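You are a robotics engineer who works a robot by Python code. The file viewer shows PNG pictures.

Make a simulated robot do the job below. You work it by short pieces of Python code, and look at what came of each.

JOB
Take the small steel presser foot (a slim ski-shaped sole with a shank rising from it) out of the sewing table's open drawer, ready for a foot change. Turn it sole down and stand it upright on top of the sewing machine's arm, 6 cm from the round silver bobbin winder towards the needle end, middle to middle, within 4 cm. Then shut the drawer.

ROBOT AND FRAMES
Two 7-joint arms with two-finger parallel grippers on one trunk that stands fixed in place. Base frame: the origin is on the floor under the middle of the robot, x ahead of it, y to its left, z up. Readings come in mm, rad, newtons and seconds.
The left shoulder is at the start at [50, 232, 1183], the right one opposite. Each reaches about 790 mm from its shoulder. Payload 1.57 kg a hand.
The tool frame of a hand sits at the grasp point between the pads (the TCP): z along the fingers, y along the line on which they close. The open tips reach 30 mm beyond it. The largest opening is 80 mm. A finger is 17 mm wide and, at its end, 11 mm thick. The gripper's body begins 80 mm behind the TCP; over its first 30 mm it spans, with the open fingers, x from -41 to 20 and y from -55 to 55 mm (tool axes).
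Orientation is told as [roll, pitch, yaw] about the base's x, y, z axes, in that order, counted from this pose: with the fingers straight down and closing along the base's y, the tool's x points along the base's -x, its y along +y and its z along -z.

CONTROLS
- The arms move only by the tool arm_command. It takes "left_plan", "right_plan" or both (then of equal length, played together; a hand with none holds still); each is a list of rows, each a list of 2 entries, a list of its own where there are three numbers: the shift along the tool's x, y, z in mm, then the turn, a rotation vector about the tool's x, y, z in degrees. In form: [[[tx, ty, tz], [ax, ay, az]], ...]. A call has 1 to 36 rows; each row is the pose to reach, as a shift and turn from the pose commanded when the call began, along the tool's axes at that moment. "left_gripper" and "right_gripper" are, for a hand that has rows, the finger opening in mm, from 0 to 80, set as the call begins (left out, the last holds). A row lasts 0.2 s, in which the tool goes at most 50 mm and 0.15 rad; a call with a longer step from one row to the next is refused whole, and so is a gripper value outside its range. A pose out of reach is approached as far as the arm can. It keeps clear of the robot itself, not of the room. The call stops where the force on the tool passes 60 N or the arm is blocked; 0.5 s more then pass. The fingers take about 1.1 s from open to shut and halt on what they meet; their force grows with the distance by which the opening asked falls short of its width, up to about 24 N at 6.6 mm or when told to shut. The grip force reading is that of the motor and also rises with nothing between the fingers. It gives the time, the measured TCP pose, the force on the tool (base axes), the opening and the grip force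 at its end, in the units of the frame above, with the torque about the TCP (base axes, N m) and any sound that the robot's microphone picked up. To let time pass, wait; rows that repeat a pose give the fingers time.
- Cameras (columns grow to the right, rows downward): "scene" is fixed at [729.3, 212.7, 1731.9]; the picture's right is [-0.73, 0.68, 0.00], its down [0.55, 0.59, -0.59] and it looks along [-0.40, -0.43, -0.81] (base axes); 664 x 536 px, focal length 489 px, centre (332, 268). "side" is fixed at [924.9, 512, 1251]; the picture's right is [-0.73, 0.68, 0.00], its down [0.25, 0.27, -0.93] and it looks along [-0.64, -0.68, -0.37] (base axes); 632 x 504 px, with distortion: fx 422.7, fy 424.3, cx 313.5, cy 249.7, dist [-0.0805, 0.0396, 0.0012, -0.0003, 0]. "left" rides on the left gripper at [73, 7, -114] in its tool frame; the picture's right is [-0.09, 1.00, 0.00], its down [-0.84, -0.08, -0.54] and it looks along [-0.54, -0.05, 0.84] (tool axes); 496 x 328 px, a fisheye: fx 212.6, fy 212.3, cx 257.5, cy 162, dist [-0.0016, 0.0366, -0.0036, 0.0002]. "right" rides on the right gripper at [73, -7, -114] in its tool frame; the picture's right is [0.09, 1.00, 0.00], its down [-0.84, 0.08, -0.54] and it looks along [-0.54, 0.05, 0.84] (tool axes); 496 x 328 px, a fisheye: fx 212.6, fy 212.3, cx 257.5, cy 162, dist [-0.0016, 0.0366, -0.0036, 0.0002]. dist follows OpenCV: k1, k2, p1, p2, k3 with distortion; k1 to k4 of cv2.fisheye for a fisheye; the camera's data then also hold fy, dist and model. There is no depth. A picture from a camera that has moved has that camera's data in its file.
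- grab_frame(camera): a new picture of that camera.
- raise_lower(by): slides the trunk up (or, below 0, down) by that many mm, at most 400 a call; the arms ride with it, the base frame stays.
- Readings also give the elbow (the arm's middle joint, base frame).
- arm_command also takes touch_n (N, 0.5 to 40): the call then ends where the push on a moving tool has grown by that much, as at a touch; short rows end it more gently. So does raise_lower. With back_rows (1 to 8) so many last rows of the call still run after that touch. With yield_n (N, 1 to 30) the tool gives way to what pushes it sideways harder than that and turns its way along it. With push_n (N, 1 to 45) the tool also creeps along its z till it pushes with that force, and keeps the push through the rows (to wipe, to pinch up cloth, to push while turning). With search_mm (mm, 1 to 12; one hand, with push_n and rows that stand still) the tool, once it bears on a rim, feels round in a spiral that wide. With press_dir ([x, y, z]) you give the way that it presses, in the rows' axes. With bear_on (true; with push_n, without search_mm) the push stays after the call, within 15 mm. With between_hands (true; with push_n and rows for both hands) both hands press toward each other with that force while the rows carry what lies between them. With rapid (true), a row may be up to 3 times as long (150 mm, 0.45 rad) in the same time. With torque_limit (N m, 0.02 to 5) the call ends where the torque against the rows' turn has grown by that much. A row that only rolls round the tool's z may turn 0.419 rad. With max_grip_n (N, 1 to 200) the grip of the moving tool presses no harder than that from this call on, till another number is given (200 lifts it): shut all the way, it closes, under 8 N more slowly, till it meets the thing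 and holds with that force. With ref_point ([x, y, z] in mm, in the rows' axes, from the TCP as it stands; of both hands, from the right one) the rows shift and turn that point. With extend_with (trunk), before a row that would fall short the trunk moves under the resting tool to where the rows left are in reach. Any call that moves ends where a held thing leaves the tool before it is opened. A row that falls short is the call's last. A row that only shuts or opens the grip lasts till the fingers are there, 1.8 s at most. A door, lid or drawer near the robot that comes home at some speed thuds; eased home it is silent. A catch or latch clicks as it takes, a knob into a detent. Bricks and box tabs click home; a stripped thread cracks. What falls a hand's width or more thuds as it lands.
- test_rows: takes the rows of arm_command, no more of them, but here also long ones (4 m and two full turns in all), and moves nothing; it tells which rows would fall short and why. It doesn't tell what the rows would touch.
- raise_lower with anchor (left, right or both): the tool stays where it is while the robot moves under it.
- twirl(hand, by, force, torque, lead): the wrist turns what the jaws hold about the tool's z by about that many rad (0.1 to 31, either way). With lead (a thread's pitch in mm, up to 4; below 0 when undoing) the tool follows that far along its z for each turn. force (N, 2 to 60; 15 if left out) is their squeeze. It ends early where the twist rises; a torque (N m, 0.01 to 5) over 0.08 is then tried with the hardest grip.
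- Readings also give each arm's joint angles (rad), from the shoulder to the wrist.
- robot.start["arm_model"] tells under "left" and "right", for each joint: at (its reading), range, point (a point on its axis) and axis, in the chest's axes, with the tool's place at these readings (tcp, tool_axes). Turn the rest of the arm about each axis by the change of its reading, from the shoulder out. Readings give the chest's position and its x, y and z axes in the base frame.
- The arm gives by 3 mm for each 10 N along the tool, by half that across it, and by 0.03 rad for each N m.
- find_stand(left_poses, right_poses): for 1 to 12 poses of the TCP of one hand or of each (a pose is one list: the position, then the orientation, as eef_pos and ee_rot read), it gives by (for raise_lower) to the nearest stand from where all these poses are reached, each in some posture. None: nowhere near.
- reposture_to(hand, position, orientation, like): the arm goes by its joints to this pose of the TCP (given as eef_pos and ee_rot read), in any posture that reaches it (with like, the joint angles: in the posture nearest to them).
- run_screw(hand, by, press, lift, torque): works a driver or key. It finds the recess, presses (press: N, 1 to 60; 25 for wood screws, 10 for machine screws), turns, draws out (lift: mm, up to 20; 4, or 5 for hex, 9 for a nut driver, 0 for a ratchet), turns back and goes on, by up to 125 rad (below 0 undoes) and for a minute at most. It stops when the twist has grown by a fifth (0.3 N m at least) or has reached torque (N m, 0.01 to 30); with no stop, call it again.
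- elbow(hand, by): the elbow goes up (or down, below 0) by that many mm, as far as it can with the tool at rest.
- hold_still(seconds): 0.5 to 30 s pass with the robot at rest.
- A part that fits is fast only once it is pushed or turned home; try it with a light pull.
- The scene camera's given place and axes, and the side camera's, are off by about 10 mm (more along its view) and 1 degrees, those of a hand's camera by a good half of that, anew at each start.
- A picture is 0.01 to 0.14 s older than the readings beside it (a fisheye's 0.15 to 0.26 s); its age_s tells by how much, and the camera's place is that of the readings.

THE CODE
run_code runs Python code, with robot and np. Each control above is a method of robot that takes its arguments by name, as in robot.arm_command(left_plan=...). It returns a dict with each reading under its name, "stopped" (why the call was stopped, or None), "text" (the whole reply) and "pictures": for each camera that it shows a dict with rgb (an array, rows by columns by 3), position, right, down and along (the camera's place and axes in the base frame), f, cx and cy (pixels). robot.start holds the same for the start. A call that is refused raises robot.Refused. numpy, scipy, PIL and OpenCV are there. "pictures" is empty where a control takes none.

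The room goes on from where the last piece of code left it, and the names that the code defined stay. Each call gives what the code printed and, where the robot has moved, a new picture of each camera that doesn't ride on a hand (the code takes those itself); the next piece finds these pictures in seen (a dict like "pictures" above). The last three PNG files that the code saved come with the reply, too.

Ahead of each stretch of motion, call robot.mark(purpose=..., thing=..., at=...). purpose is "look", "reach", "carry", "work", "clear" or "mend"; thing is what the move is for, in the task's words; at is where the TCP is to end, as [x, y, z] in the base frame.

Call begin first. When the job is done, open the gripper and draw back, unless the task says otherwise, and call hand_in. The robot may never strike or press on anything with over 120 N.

Request:
begin()

```text
The code runs in /workdir/runs/start0.
time: 0.0
left_eef_pos: [334.3, 95.4, 1277.0]
left_ee_rot: [-0.002, 0.0, 0.001]
left_force: [0.3, -0.6, 0.6]
left_ft_torque: [0.0, 0.01, 0.03]
left_gripper_width: 80.3
left_gripper_force: 0.0
left_joint angles: [2.276, 0.449, -1.415, 1.574, 2.26, -1.974, 1.326]
left_elbow: [257.5, 342.5, 1362.9]
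right_eef_pos: [297.3, -179.2, 1280.2]
right_ee_rot: [0.002, -0.001, 0.001]
right_force: [0.7, -0.4, -0.5]
right_ft_torque: [-0.01, 0.06, 0.02]
right_gripper_width: 80.1
right_gripper_force: 0.1
right_joint angles: [2.402, 0.731, -1.491, 1.77, -0.775, 2.011, -1.888]
right_elbow: [206.3, -414.2, 1356.4]
trunk travel left (down, up): [-352.0, 91.0]
chest position: [-0.6, 0.6, 1183.0]
chest axes: [[1.0, 0.0, 0.0], [0.0, 1.0, 0.0], [0.0, 0.0, 1.0]]
at 0 s; pictures: scene, side
```

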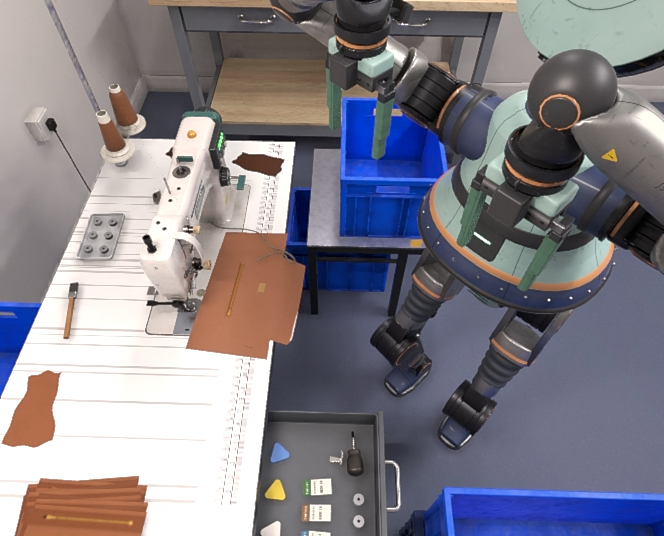

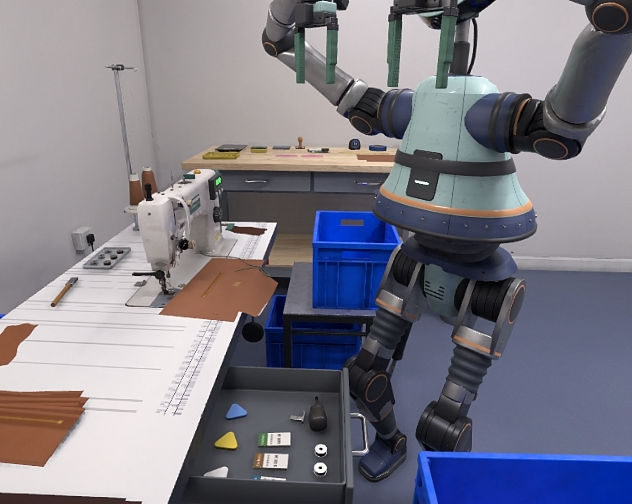

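```python
import numpy as np, cv2, json
from PIL import Image
S=robot.start
print(S.keys())
for k,v in S['pictures'].items():
    print(k,{a:(b if a!='rgb' else b.shape) for a,b in v.items()})
print(S['arm_model'])
def crop(p,box,s,name):
    im=Image.fromarray(p['rgb'] if isinstance(p,dict) else p).crop(box)
    im=im.resize((int(im.width*s),int(im.height*s)),Image.BICUBIC); im.save(name)
crop(S['pictures']['scene'],(255,400,415,536),6,'a.png')
crop(S['pictures']['side'],(180,350,380,504),5,'b.png')
crop(S['pictures']['scene'],(120,90,280,340),4,'c.png')
```

```text
dict_keys(['stopped', 'text', 'time', 'left_eef_pos', 'left_ee_rot', 'left_force', 'left_ft_torque', 'left_gripper_width', 'left_gripper_force', 'left_joint angles', 'left_elbow', 'right_eef_pos', 'right_ee_rot', 'right_force', 'right_ft_torque', 'right_gripper_width', 'right_gripper_force', 'right_joint angles', 'right_elbow', 'trunk travel left (down, up)', 'chest position', 'chest axes', 'pictures', 'arm_model'])
scene {'position': array([ 729.3,  212.7, 1731.9]), 'right': array([-0.7288,  0.6848,  0.    ]), 'down': array([ 0.5549,  0.5905, -0.586 ]), 'along': array([-0.4013, -0.4271, -0.8103]), 'f': 489.0, 'cx': 332.0, 'cy': 268.0, 'age_s': 0.054, 'rgb': (536, 664, 3)}
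right {'position': array([ 224.9, -185.5, 1394.4]), 'right': array([-9.250e-02,  9.957e-01,  9.000e-04]), 'down': array([0.8364, 0.0772, 0.5427]), 'along': array([ 0.5402,  0.051 , -0.84  ]), 'f': 212.6, 'cx': 257.5, 'cy': 162.0, 'fy': 212.3, 'dist': array([-0.0016,  0.0366, -0.0036,  0.0002]), 'model': 'fisheye', 'age_s': 0.177, 'rgb': (328, 496, 3)}
left {'position': array([ 260.6,  103.5, 1392.6]), 'right': array([0.0901, 0.996 , 0.    ]), 'down': array([ 0.8366, -0.0757,  0.5426]), 'along': array([ 0.5404, -0.0489, -0.84  ]), 'f': 212.6, 'cx': 257.5, 'cy': 162.0, 'fy': 212.3, 'dist': array([-0.0016,  0.0366, -0.0036,  0.0002]), 'model': 'fisheye', 'age_s': 0.173, 'rgb': (328, 496, 3)}
side {'position': array([ 924.9,  512. , 1251. ]), 'right': array([-0.7291,  0.6844,  0.    ]), 'down': array([ 0.2529,  0.2695, -0.9292]), 'along': array([-0.6359, -0.6775, -0.3696]), 'f': 422.7, 'cx': 313.5, 'cy': 249.7, 'fy': 424.3, 'dist': array([-0.0805,  0.0396,  0.0012, -0.0003,  0.    ]), 'model': 'radial', 'age_s': 0.092, 'rgb': (504, 632, 3)}
{'left': {'at': [2.27539, 0.44838, -1.41476, 1.57394, 2.26038, -1.97449, 1.32628], 'range': [[-1.15192, 2.96706], [-0.40143, 2.56563], [-2.56563, 2.56563], [0.03491, 2.51327], [-2.86234, 2.86234], [-2.00713, 2.00713], [-3.00197, 3.00197]], 'point': [[50.0, 167.7, 0.0], [50.0, 232.1, 0.0], [110.7, 270.4, 51.6], [256.7, 341.9, 179.8], [290.8, 269.2, 227.4], [334.2, 96.5, 303.7], [334.2, 96.4, 248.7]], 'axis': [[0.0, -1.0, 0.0], [-0.6477, 0.0, 0.7619], [-0.6866, -0.4335, -0.5837], [0.6911, -0.14, -0.709], [-0.2235, 0.8916, -0.3938], [-0.97, -0.2432, -0.0002], [-0.0004, 0.001, 1.0]], 'slides': [False, False, False, False, False, False, False], 'tcp': [334.2, 96.3, 93.7], 'tool_axes': [[-1.0, -0.0012, -0.0004], [-0.0012, 1.0, -0.001], [0.0004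, -0.001, -1.0]]}, 'right': {'at': [2.40105, 0.73129, -1.49034, 1.76994, -0.7751, 2.00992, -1.88845], 'range': [[-1.15192, 2.96706], [-0.40143, 2.56563], [-2.56563, 2.56563], [0.03491, 2.51327], [-2.86234, 2.86234], [-2.00713, 2.00713], [-3.00197, 3.00197]], 'point': [[50.0, -167.7, 0.0], [50.0, -232.1, 0.0], [94.4, -291.1, 48.5], [205.7, -413.9, 172.7], [242.9, -345.7, 224.5], [297.7, -179.2, 307.1], [297.7, -179.1, 252.1]], 'axis': [[0.0, -1.0, 0.0], [0.7381, 0.0, -0.6747], [0.5022, -0.6679, 0.5493], [-0.7719, -0.0598, 0.6329], [0.2829, 0.8593, 0.4261], [-0.9498, 0.3127, -0.0002], [0.0005, 0.0009, -1.0]], 'slides': [False, False, False, False, False, False, False], 'tcp': [297.8, -179.0, 97.1], 'tool_axes': [[-1.0, 0.0005, -0.0005], [0.0005, 1.0, 0.0009], [0.0005, 0.0009, -1.0]]}}
at 0 s; pictures: a.png, b.png, c.png
```

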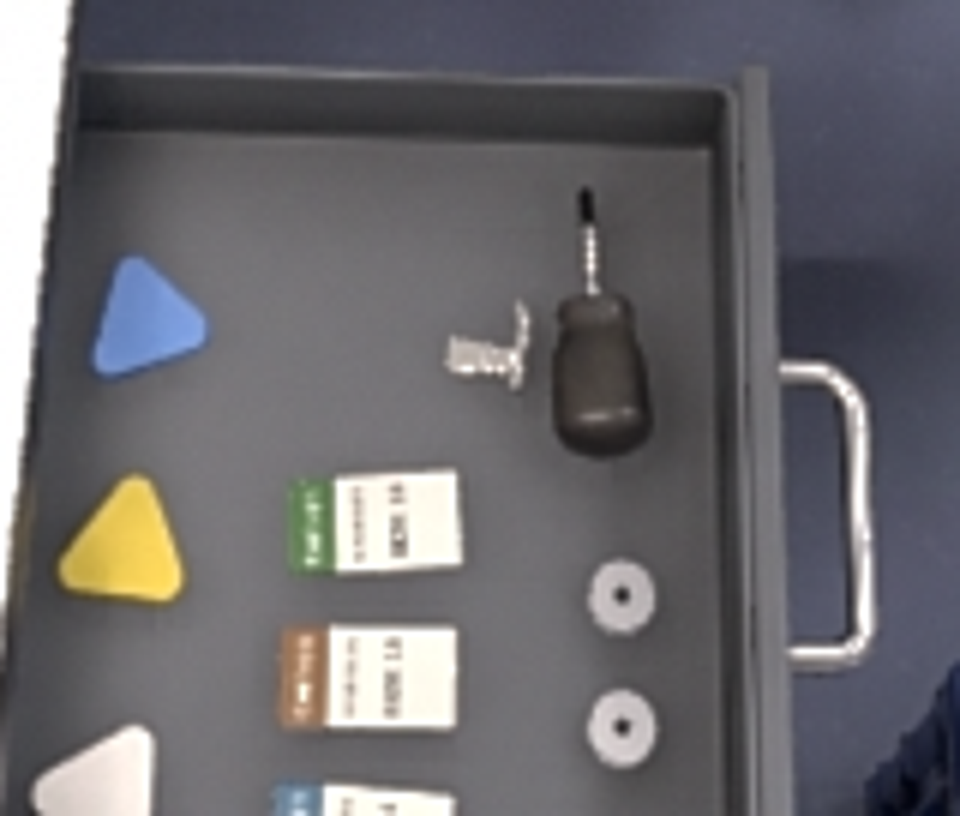

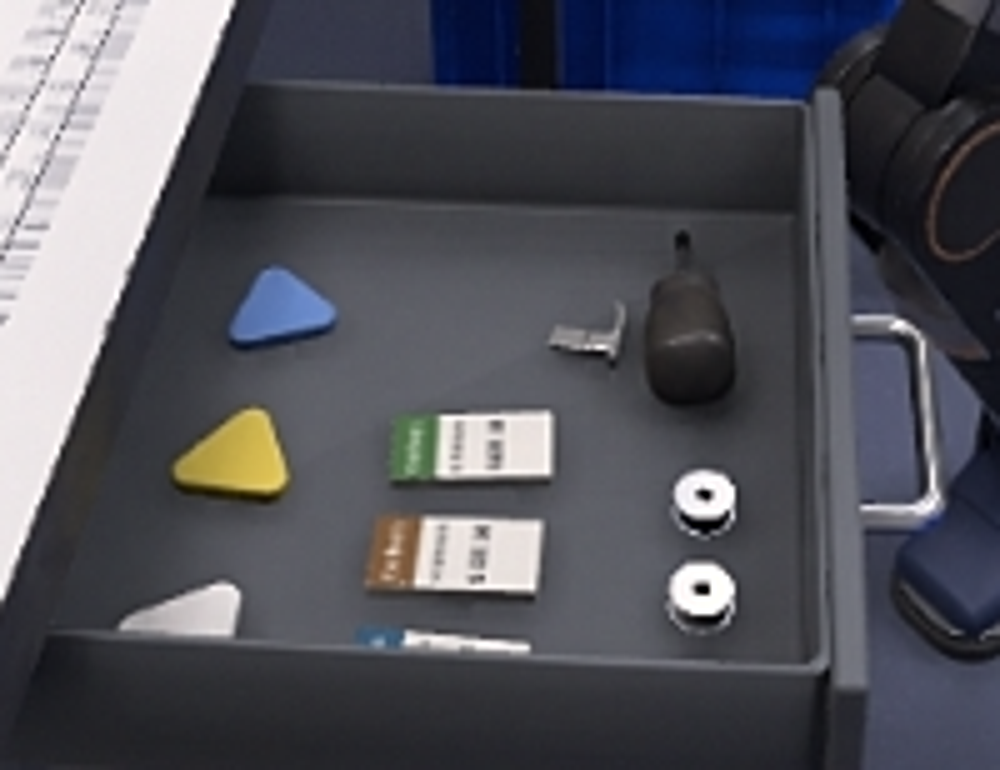

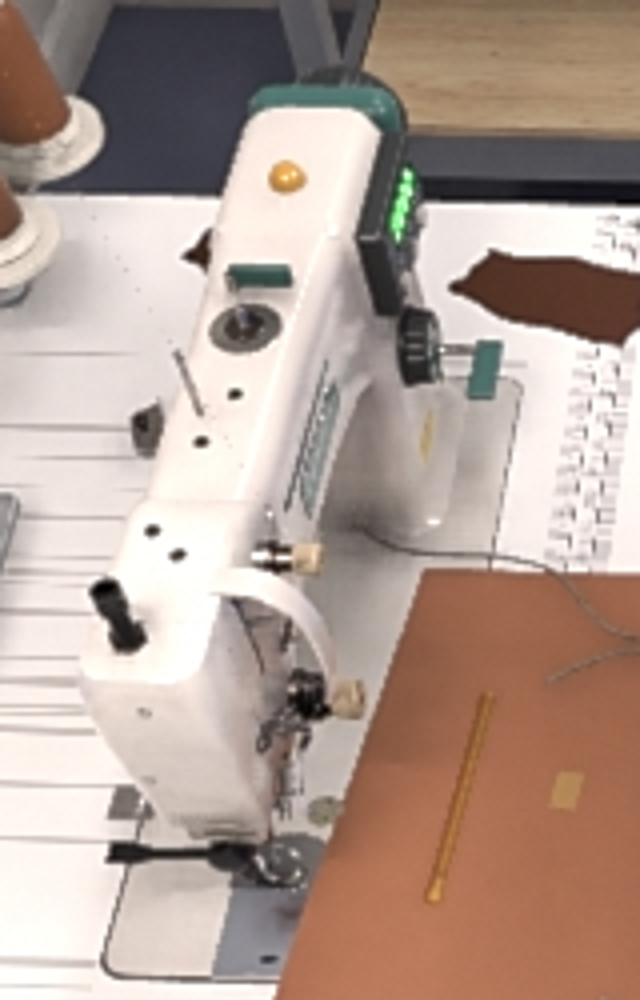

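```python
P0=S['pictures']
def ray(p,u,v):
    fx=p['f'];fy=p.get('fy',fx)
    K=np.array([[fx,0,p['cx']],[0,fy,p['cy']],[0,0,1.]])
    pt=np.array([[[u,v]]],float)
    m=p.get('model')
    if m=='fisheye': x,y=cv2.fisheye.undistortPoints(pt,K,np.array(p['dist'],float))[0,0]
    elif m=='radial': x,y=cv2.undistortPoints(pt,K,np.array(p['dist'],float))[0,0]
    else: x,y=(u-p['cx'])/fx,(v-p['cy'])/fy
    d=x*p['right']+y*p['down']+p['along']
    return np.array(p['position'],float),d/np.linalg.norm(d)
def proj(p,X):
    X=np.atleast_2d(np.array(X,float))-p['position']
    c=np.stack([X@p['right'],X@p['down'],X@p['along']],1)
    fx=p['f'];fy=p.get('fy',fx)
    K=np.array([[fx,0,p['cx']],[0,fy,p['cy']],[0,0,1.]])
    m=p.get('model')
    if m=='fisheye': r=cv2.fisheye.projectPoints(c[None],np.zeros(3),np.zeros(3),K,np.array(p['dist'],float))[0][0]
    else: r=cv2.projectPoints(c,np.zeros(3),np.zeros(3),K,np.array(p.get('dist',np.zeros(5)),float))[0][:,0]
    return r
def tri(*obs):
    A=np.zeros((3,3));b=np.zeros(3);rs=[ray(*o) for o in obs]
    for o,d in rs:
        M=np.eye(3)-np.outer(d,d);A+=M;b+=M@o
    X=np.linalg.solve(A,b)
    return X.round(1),[round(float(np.linalg.norm(np.cross(X-o,d))),1) for o,d in rs]
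def onz(p,u,v,z):
    o,d=ray(p,u,v);return (o+d*(z-o[2])/d[2]).round(1)
sc,sd=P0['scene'],P0['side']
A=lambda x,y:(sc,255+(x+.5)/6-.5,400+(y+.5)/6-.5)
B=lambda x,y:(sd,180+(x+.5)/5-.5,350+(y+.5)/5-.5)
for n,a,b in [('bob1',(622,595),(704,494)),('bob2',(622,726),(702,588)),('shanktop',(449,356),(552,336)),('toe',(520,300),(618,301)),('heel',(517,388),(614,362)),('pack corner',(457,468),(552,410)),('pack corner2',(463,565),(553,474)),('pack3',(457,726),(538,592)),('blue',(148,320),(282,308)),('yellow',(127,545),(236,455)),('drvtip',(586,188),(683,232)),('front corner',(755,68),(828,89)),('hand1',(850,385),(912,330)),('hand2',(860,650),(930,510)),('floorcorner',(710,150),(797,215))]:
    print(n,tri(A(*a),B(*b)))
crop(sd,(110,150,270,320),6,'a.png')
crop(P0['left'],(0,0,496,328),2,'b.png')
crop(P0['right'],(0,0,496,328),2,'c.png')
```

```text
bob1 (array([543.9, 108.6, 652.7]), [10.6, 10.6])
bob2 (array([572.1, 136.8, 652.5]), [10.6, 10.6])
shanktop (array([532.4,  11.2, 650.7]), [11.1, 11.1])
toe (array([500.9,  14.6, 650.8]), [10.9, 10.9])
heel (array([521.8,  35.2, 647.5]), [11.2, 11.2])
pack corner (array([556.3,  40. , 650.2]), [10.5, 10.5])
pack corner2 (array([576.3,  64.3, 651.3]), [10.5, 10.5])
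pack3 (array([611.5,  98.4, 649.1]), [10.1, 10.1])
blue (array([601.9, -71.8, 651.7]), [11.2, 11.2])
yellow (array([655.4, -19.9, 651.4]), [10.2, 10.2])
drvtip (array([455.4,   3. , 651.1]), [11.6, 11.6])
front corner (array([394.3,  25.2, 703.5]), [11.9, 11.9])
hand1 (array([442.2, 117.1, 668.3]), [10.0, 10.0])
hand2 (array([501.4, 176.2, 666.8]), [10.3, 10.3])
floorcorner (array([410.8,  24.6, 647.3]), [12.3, 12.3])
at 0 s; pictures: a.png, b.png, c.png
```

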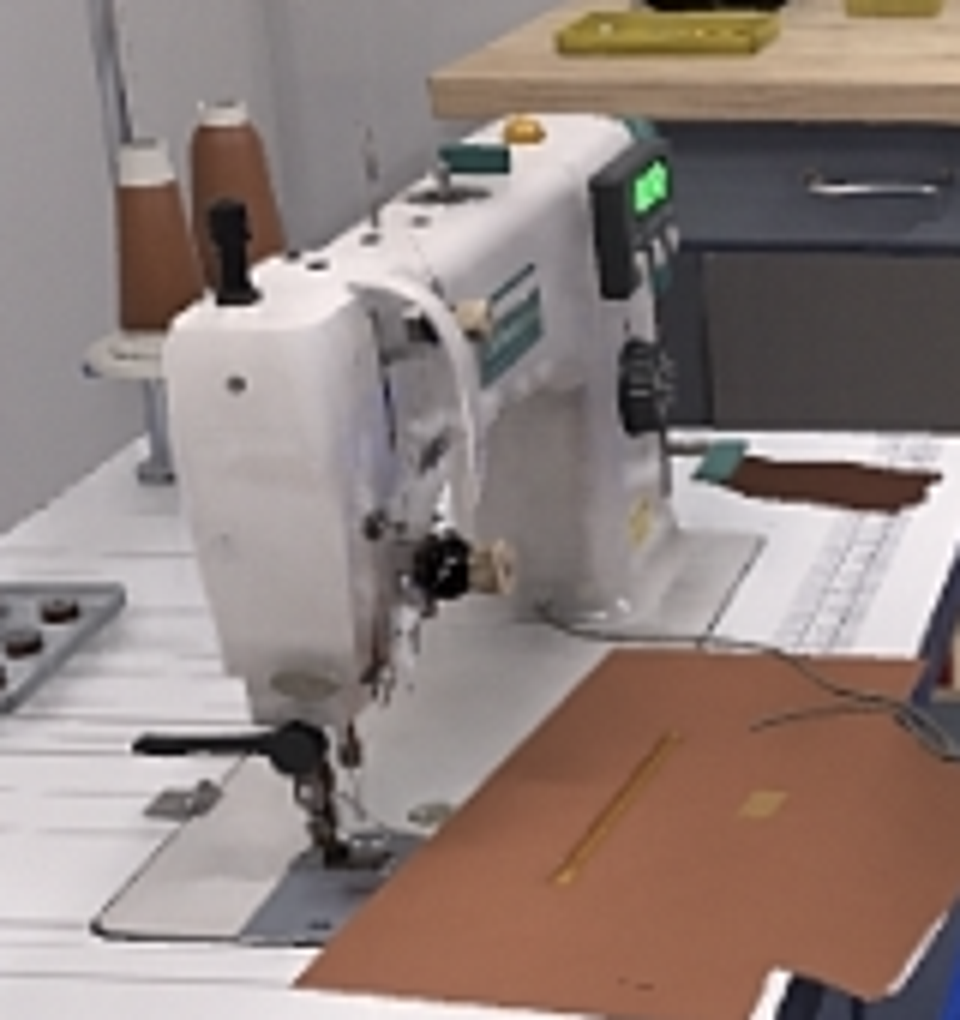

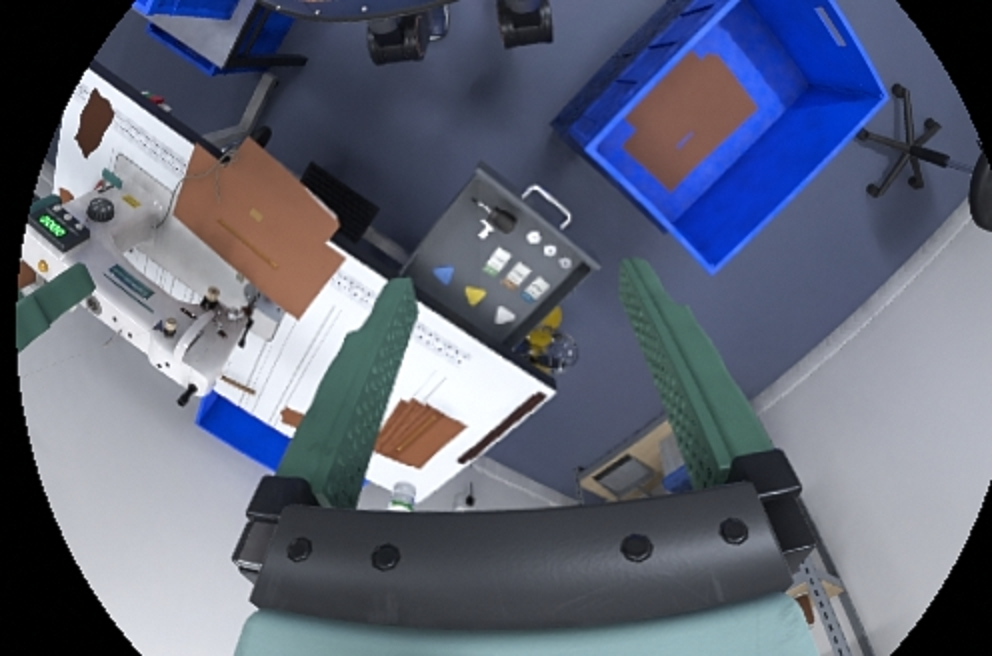

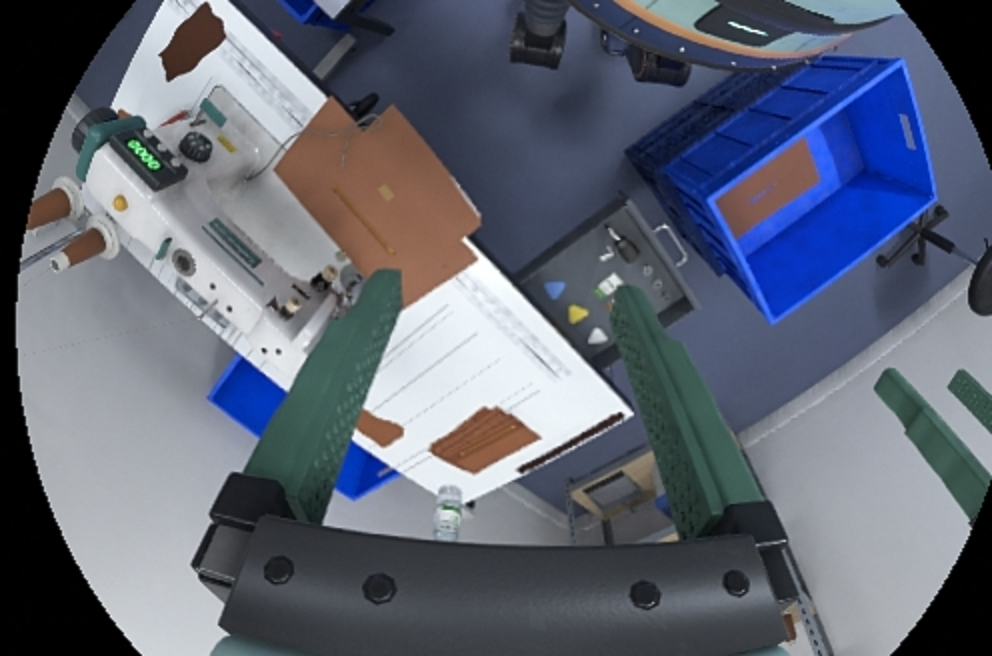

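```python
crop(P0['right'],(20,40,200,200),6,'a.png')
crop(P0['right'],(250,85,360,185),9,'b.png')
crop(P0['left'],(195,75,305,180),9,'c.png')
```

```text
at 0 s; pictures: a.png, b.png, c.png
```

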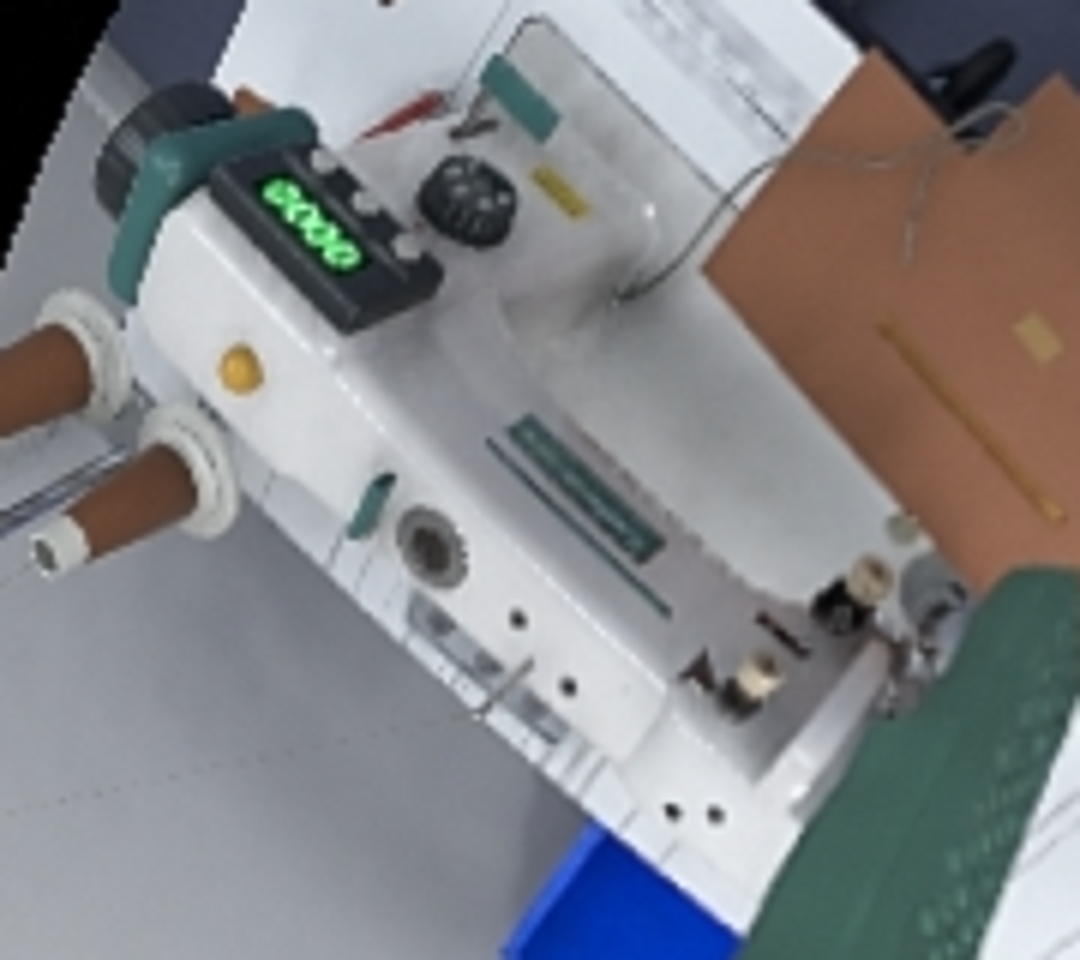

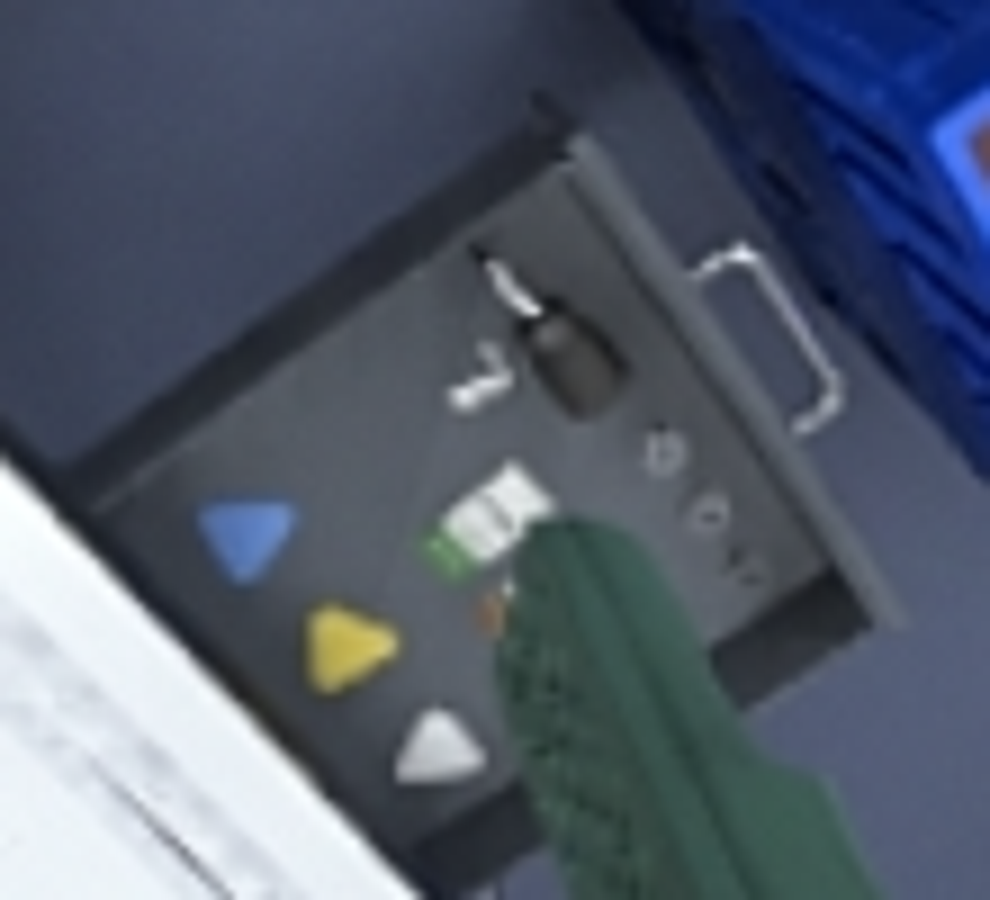

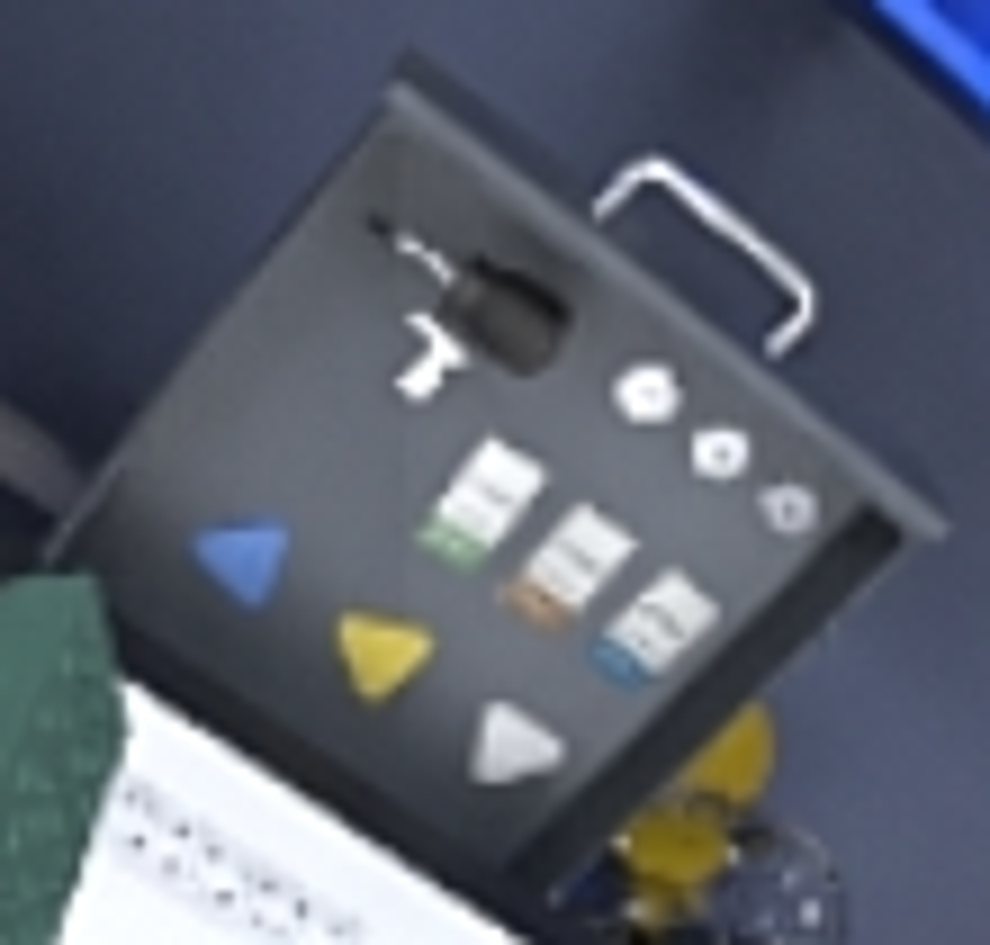

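```python
crop(P0['left'],(10,70,150,210),7,'a.png')
crop(sc,(310,60,580,310),4,'b.png')
crop(sd,(280,0,470,110),6,'c.png')
```

```text
at 0 s; pictures: a.png, b.png, c.png
```

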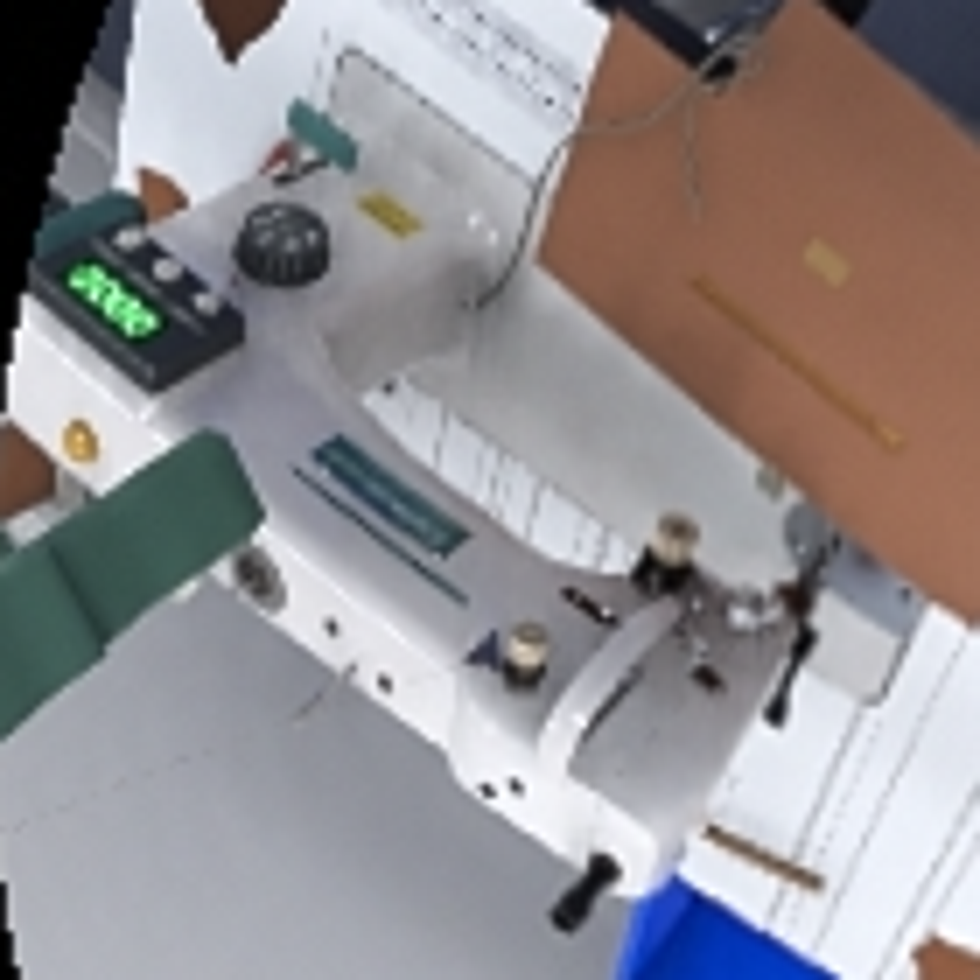

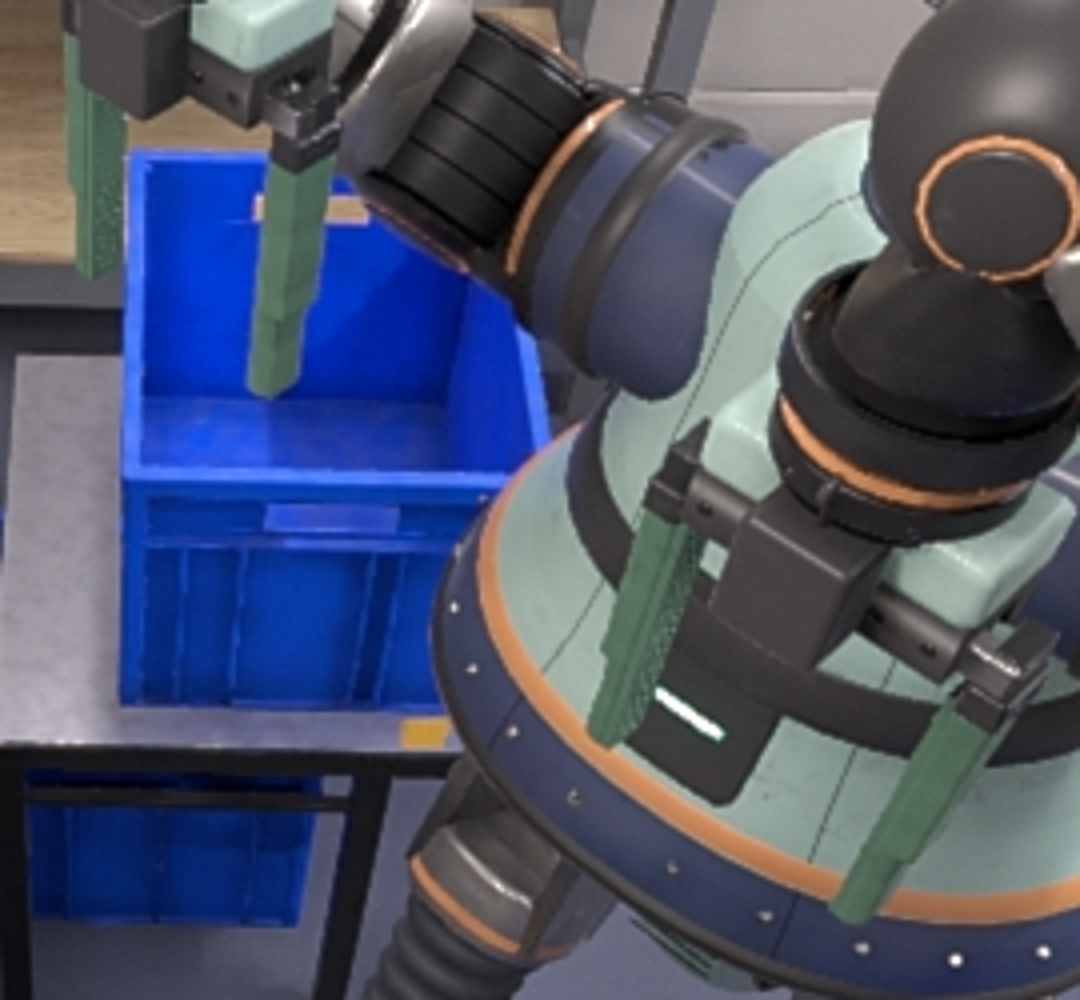

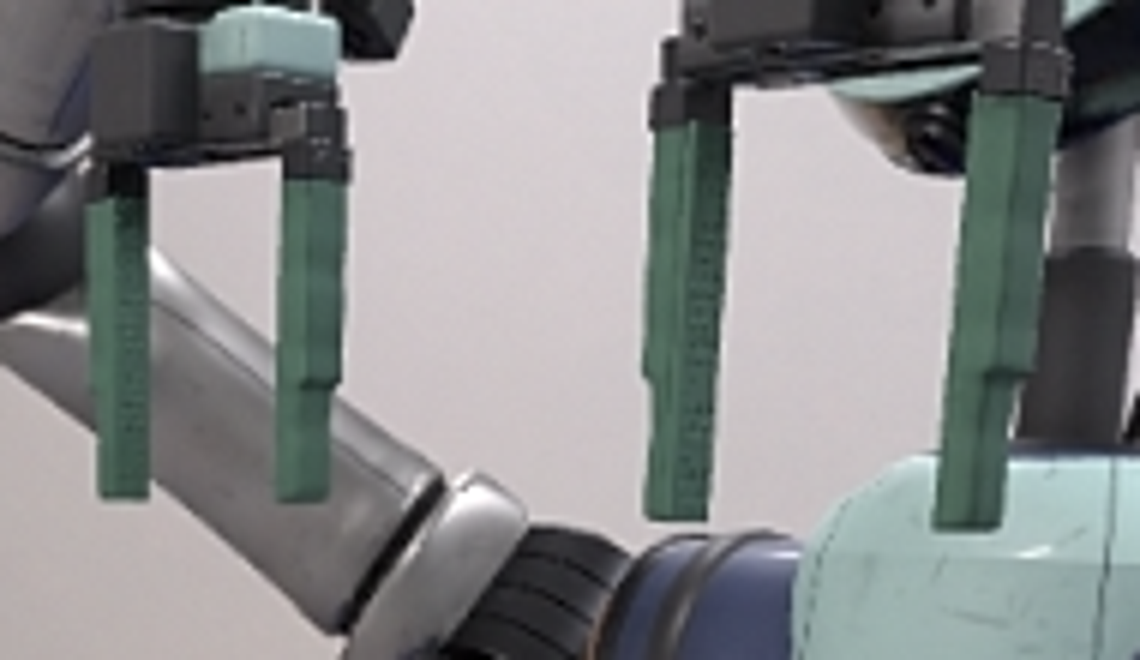

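```python
from scipy.spatial.transform import Rotation as Rot, Slerp
from scipy.optimize import least_squares
R0=np.diag([-1.,1,-1])
def Rof(rpy): return Rot.from_euler('xyz',rpy).as_matrix()@R0
def rpyof(R): return Rot.from_matrix(R@R0.T).as_euler('xyz')
views={'sc':('scene',sc),'sd':('side',sd),'L0':('left',P0['left']),'R0':('right',P0['right'])}
obs=[]
def add(view,x0,y0,s,d,sig=0.6):
    for n,(x,y) in d.items(): obs.append((n,view,x0+(x+.5)/s-.5,y0+(y+.5)/s-.5,sig))
add('sc',255,400,6,dict(bob1=(622,595),bob2=(622,726),shank=(470,357),pc1=(457,468),pc2=(463,565),blue=(146,320),yellow=(126,545),drvtip=(586,190),fc1=(755,68),h1=(848,382),h2=(858,652),toe=(520,303),heel=(517,386)))
add('sd',180,350,5,dict(bob1=(704,494),bob2=(702,588),shank=(570,337),pc1=(552,410),pc2=(553,474),blue=(281,308),yellow=(236,455),drvtip=(683,233),fc1=(828,89),h1=(910,330),h2=(928,510),fc2=(850,686),toe=(618,303),heel=(614,355)))
add('R0',250,85,9,dict(bob1=(664,452),bob2=(708,515),shank=(465,396),pc1=(514,462),blue=(247,533),yellow=(346,648),drvtip=(476,248),fc1=(577,140),h1=(742,253),h2=(836,395),fc2=(895,622)))
add('L0',195,75,9,dict(bob1=(648,393),bob2=(721,454),shank=(420,381),pc1=(493,436),pc2=(546,470),blue=(246,558),yellow=(382,652),drvtip=(374,220),fc1=(395,88),h1=(655,166),h2=(808,298),fc2=(942,530)))
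add('sc',120,90,4,dict(oil=(287,177),wind=(245,328),d1=(235,394),d2=(201,441),d3=(152,530),d4=(178,554),pinb=(201,413),pint=(177,351),tape=(567,790),lc=(424,571),zip1=(489,693),zip2=(435,898),bed=(521,380),screw=(104,588)))
add('sd',110,150,6,dict(oil=(524,129),wind=(449,195),d1=(420,220),d2=(371,239),d3=(294,256),d4=(317,264),pinb=(374,226),pint=(369,125),tape=(764,803),lc=(613,650),zip1=(676,735),zip2=(562,882),bed=(765,538),screw=(228,205)))
add('R0',20,40,6,dict(oil=(241,369),wind=(433,546),d1=(518,619),d2=(568,686),d3=(672,811),d4=(716,815),pinb=(531,662),pint=(476,716),tape=(1039,338),lc=(702,268),zip1=(882,323),zip2=(1060,518),bed=(535,18)))
add('L0',10,70,7,dict(oil=(80,441),wind=(260,578),d1=(332,627),d2=(385,683),d3=(488,791),d4=(516,786),pinb=(355,664),pint=(294,722),tape=(827,262),lc=(536,261),zip1=(696,283),zip2=(900,443),bed=(347,50),screw=(563,922)))
add('sc',310,60,4,dict(fRm=(98,266),fRp=(273,382),fLm=(610,731),fLp=(853,908)),1.0)
add('sd',280,0,6,dict(fRm=(124,498),fRp=(302,501),fLm=(677,519),fLp=(967,528)),0.8)
known={}
for h,c in (('left','L'),('right','R')):
    R=Rof(S[h+'_ee_rot']);p=np.array(S[h+'_eef_pos'])
    known['f'+c+'m']=p+R@[0,-45.5,30];known['f'+c+'p']=p+R@[0,45.5,30]
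cams=['scene','side','left','right']
def corr(p,e):
    C=np.stack([p['right'],p['down'],p['along']],1)
    q=dict(p);q['position']=p['position']+C@e[:3]
    C2=C@Rot.from_rotvec(np.radians(e[3:])).as_matrix()
    q['right'],q['down'],q['along']=C2.T
    return q
extra=lambda X:[(X['d1'][2]-X['d2'][2])/.5,(X['d3'][2]-X['d4'][2])/.5,(X['blue'][2]-X['yellow'][2])/.5,(X['bob1'][2]-X['bob2'][2])/.5,(X['fc1'][2]-X['fc2'][2])/1,(X['h1'][2]-X['h2'][2])/1,(X['zip1'][2]-X['zip2'][2])/1,(X['bed'][2]-X['lc'][2])/2]
def BA(verbose=True):
    names=sorted({o[0] for o in obs if o[0] not in known})
    names=[n for n in names if sum(o[0]==n for o in obs)>1]
    X0=[tri(*[(views[o[1]][1],o[2],o[3]) for o in obs if o[0]==n])[0] for n in names]
    ob=[o for o in obs if o[0] in names or o[0] in known]
    def res(x):
        E={c:x[6*i:6*i+6] for i,c in enumerate(cams)}
        X=dict(zip(names,x[24:].reshape(-1,3)));X.update(known)
        r=[]
        for v,(c,p) in views.items():
            oo=[o for o in ob if o[1]==v]
            if not oo: continue
            uv=proj(corr(p,E[c]),[X[o[0]] for o in oo])
            r+=list(((uv-np.array([o[2:4] for o in oo]))/np.array([o[4] for o in oo])[:,None]).ravel())
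        for c in cams:
            s=np.array([7,7,12,.7,.7,.7]) if c in('scene','side') else np.array([4,4,6,.4,.4,.4])
            r+=list(E[c]/s)
        return np.array(r+extra(X))
    s=least_squares(res,np.r_[np.zeros(24),np.ravel(X0)],loss='soft_l1',f_scale=2,x_scale='jac')
    cov=np.sqrt(np.diag(np.linalg.inv(s.jac.T@s.jac)))
    E={c:s.x[6*i:6*i+6] for i,c in enumerate(cams)}
    X=dict(zip(names,s.x[24:].reshape(-1,3)))
    if verbose:
        print('rms',np.sqrt(np.mean(s.fun**2)),'max',abs(s.fun).max())
        for c in cams: print(c,E[c].round(2))
        for n,cv in zip(names,cov[24:].reshape(-1,3)): print(n,X[n].round(1),cv.round(1))
    return E,X
E,X=BA()
```

```text
rms 0.3742515071698868 max 1.8606235806012312
scene [ 1.302e+01 -1.240e+00  2.480e+00 -2.100e-01 -1.100e-01 -1.000e-02]
side [-4.78 -2.13  1.5  -0.16 -0.67 -0.54]
left [-1.29  0.33 -3.1  -0.01  0.02  0.05]
right [ 1.64 -2.44 -0.31  0.13  0.14  0.63]
bed [ 211.7 -660.5  752.7] [3.9 5.6 4.7]
blue [605.  -68.  655.1] [3.1 2.8 4.3]
bob1 [545.6 111.1 657.7] [3.2 2.5 4.3]
bob2 [573.6 139.4 657.7] [3.2 2.5 4.3]
d1 [ 451.1 -540.   993.1] [2.4 3.8 3. ]
d2 [ 482.5 -522.8  993.1] [2.3 3.7 3. ]
d3 [ 535.9 -476.9 1003.7] [2.2 3.4 2.9]
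d4 [ 535.1 -454.9 1003.7] [2.2 3.3 2.9]
drvtip [460.5   7.7 658.3] [3.1 2.6 4.3]
fc1 [397.6  27.1 707.2] [2.9 2.4 3.9]
fc2 [593.9 223.9 706.8] [3.3 2.4 3.9]
h1 [444.7 118.  673.1] [3.1 2.5 4.1]
h2 [503.8 177.6 672.9] [3.1 2.4 4.1]
heel [524.7  38.5 656.1] [3.3 2.8 4.7]
lc [ 361.9 -565.9  752.9] [3.2 4.8 4.6]
oil [ 335.  -662.4  998.6] [2.9 5.  3.5]
pc1 [558.9  43.8 655.5] [3.1 2.6 4.4]
pc2 [577.9  66.9 655. ] [3.2 2.6 4.5]
pinb [ 471.9 -539.9  993.2] [2.4 3.9 3.2]
pint [ 471.5 -538.7 1037.8] [2.3 3.8 3. ]
screw [ 579.5 -425.9 1040.2] [2.1 3.4 3. ]
shank [530.2  18.9 654.6] [3.1 2.6 4.3]
tape [ 401.4 -366.4  755.2] [2.9 3.5 4. ]
toe [504.7  18.4 655.5] [3.3 2.8 4.7]
wind [ 419.4 -578.2  992.9] [2.5 4.2 3.3]
yellow [657.7 -15.6 655.1] [3.2 2.7 4.3]
zip1 [ 393.4 -454.4  756.2] [3.  3.9 4. ]
zip2 [ 504.2 -358.6  756.2] [2.8 3.5 3.9]
at 0 s; pictures: none, as the robot has not moved
```

```python
a_=np.array([1,1,0])/2**.5;u_=np.array([1,-1,0])/2**.5;z_=np.array([0,0,1.])
T=lambda p:np.array([np.dot(p,a_),np.dot(p,u_),p[2]]).round(1)
W=lambda a,u,z:a*a_+u*u_+z*z_
for n in X: print(n,T(X[n]))
V=lambda v:corr(views[v][1],E[views[v][0]])
def ortho(p,a0,a1,u0,u1,z,s,name=None,grid=10):
    aa,uu=np.meshgrid(np.arange(a0,a1,1/s),np.arange(u0,u1,1/s))
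    pts=aa.reshape(-1,1)*a_+uu.reshape(-1,1)*u_+z*z_
    uv=proj(p,pts).reshape(*aa.shape,2).astype(np.float32)
    im=cv2.remap(p['rgb'],uv[...,0],uv[...,1],cv2.INTER_CUBIC)
    ov=im.copy()
    for a in range(int(np.ceil(a0/grid))*grid,int(a1),grid):
        x=int(round((a-a0)*s));cv2.line(ov,(x,0),(x,im.shape[0]),(255,0,0),1)
    for u in range(int(np.ceil(u0/grid))*grid,int(u1),grid):
        y=int(round((u-u0)*s));cv2.line(ov,(0,y),(im.shape[1],y),(255,0,0),1)
    im=cv2.addWeighted(im,.7,ov,.3,0)
    for a in range(int(np.ceil(a0/grid))*grid,int(a1),grid): cv2.putText(im,str(a),(int((a-a0)*s)+2,12),0,.4,(255,0,0),1)
    for u in range(int(np.ceil(u0/grid))*grid,int(u1),grid): cv2.putText(im,str(u),(2,int((u-u0)*s)-2),0,.4,(255,0,0),1)
    if name: Image.fromarray(im).save(name)
    return im
Image.fromarray(np.vstack([ortho(V('sc'),-170,130,630,770,993,4,grid=20),ortho(V('R0'),-170,130,630,770,993,4,grid=20)])).save('a.png')
ortho(V('sc'),320,470,280,430,656,6,'b.png')
for uv in [(268,400),(262,480),(254,530),(295,143)]: print('table edge',T(onz(V('sc'),*uv,752)))
print('crate L corner',tri((V('sc'),443,489),(V('sd'),419,453),(V('L0'),586/2,148/2),(V('R0'),706/2,200/2)))
print('crate L corner2',tri((V('L0'),714/2,273/2),(V('R0'),773/2,322/2)))
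print('crate L corner3',tri((V('L0'),888/2,98/2),(V('R0'),936/2,203/2)))
print('crate R corner',tri((V('sc'),341,178),(V('sd'),313,243)),tri((V('sc'),342,98),(V('sd'),317,211)))
print('cart corner',tri((V('sc'),307,246),(V('sd'),283,314)))
print('floor corner',T(tri((V('sc'),*A(710,150)[1:]),(V('sd'),*B(797,215)[1:]))[0]))
```

```text
bed [-317.4  616.7  752.7]
blue [379.7 475.8 655.1]
bob1 [464.4 307.3 657.7]
bob2 [504.2 307.1 657.7]
d1 [-62.9 700.8 993.1]
d2 [-28.5 710.8 993.1]
d3 [  41.7  716.1 1003.7]
d4 [  56.7  700.  1003.7]
drvtip [331.  320.2 658.3]
fc1 [300.3 262.  707.2]
fc2 [578.2 261.6 706.8]
h1 [397.9 231.  673.1]
h2 [481.8 230.6 672.9]
heel [398.2 343.8 656.1]
lc [-144.3  656.1  752.9]
oil [-231.5  705.3  998.6]
pc1 [426.1 364.2 655.5]
pc2 [455.9 361.3 655. ]
pinb [-48.1 715.5 993.2]
pint [ -47.5  714.3 1037.8]
screw [ 108.6  710.9 1040.2]
shank [388.2 361.5 654.6]
tape [ 24.7 542.9 755.2]
toe [369.9 343.8 655.5]
wind [-112.3  705.4  992.9]
yellow [454.  476.1 655.1]
zip1 [-43.1 599.5 756.2]
zip2 [102.9 610.1 756.2]
table edge [300.5 497.7 752. ]
table edge [455.5 492.1 752. ]
table edge [539.2 496.7 752. ]
table edge [-499.3  503.1  752. ]
crate L corner (array([394.3, 218. , 619.7]), [2.3, 0.5, 2.8, 0.9])
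crate L corner2 (array([662.4, 498.5, 622. ]), [2.2, 2.2])
crate L corner3 (array([256.3, 878.5, 649. ]), [2.4, 2.4])
crate R corner (array([ -23.6, -534.6,  712.7]), [0.2, 0.2]) (array([-291.3, -806. ,  717.3]), [2.4, 2.4])
cart corner (array([  88.8, -575.4,  448.7]), [0.6, 0.6])
floor corner [312.  274.1 652.5]
at 0 s; pictures: a.png, b.png
```

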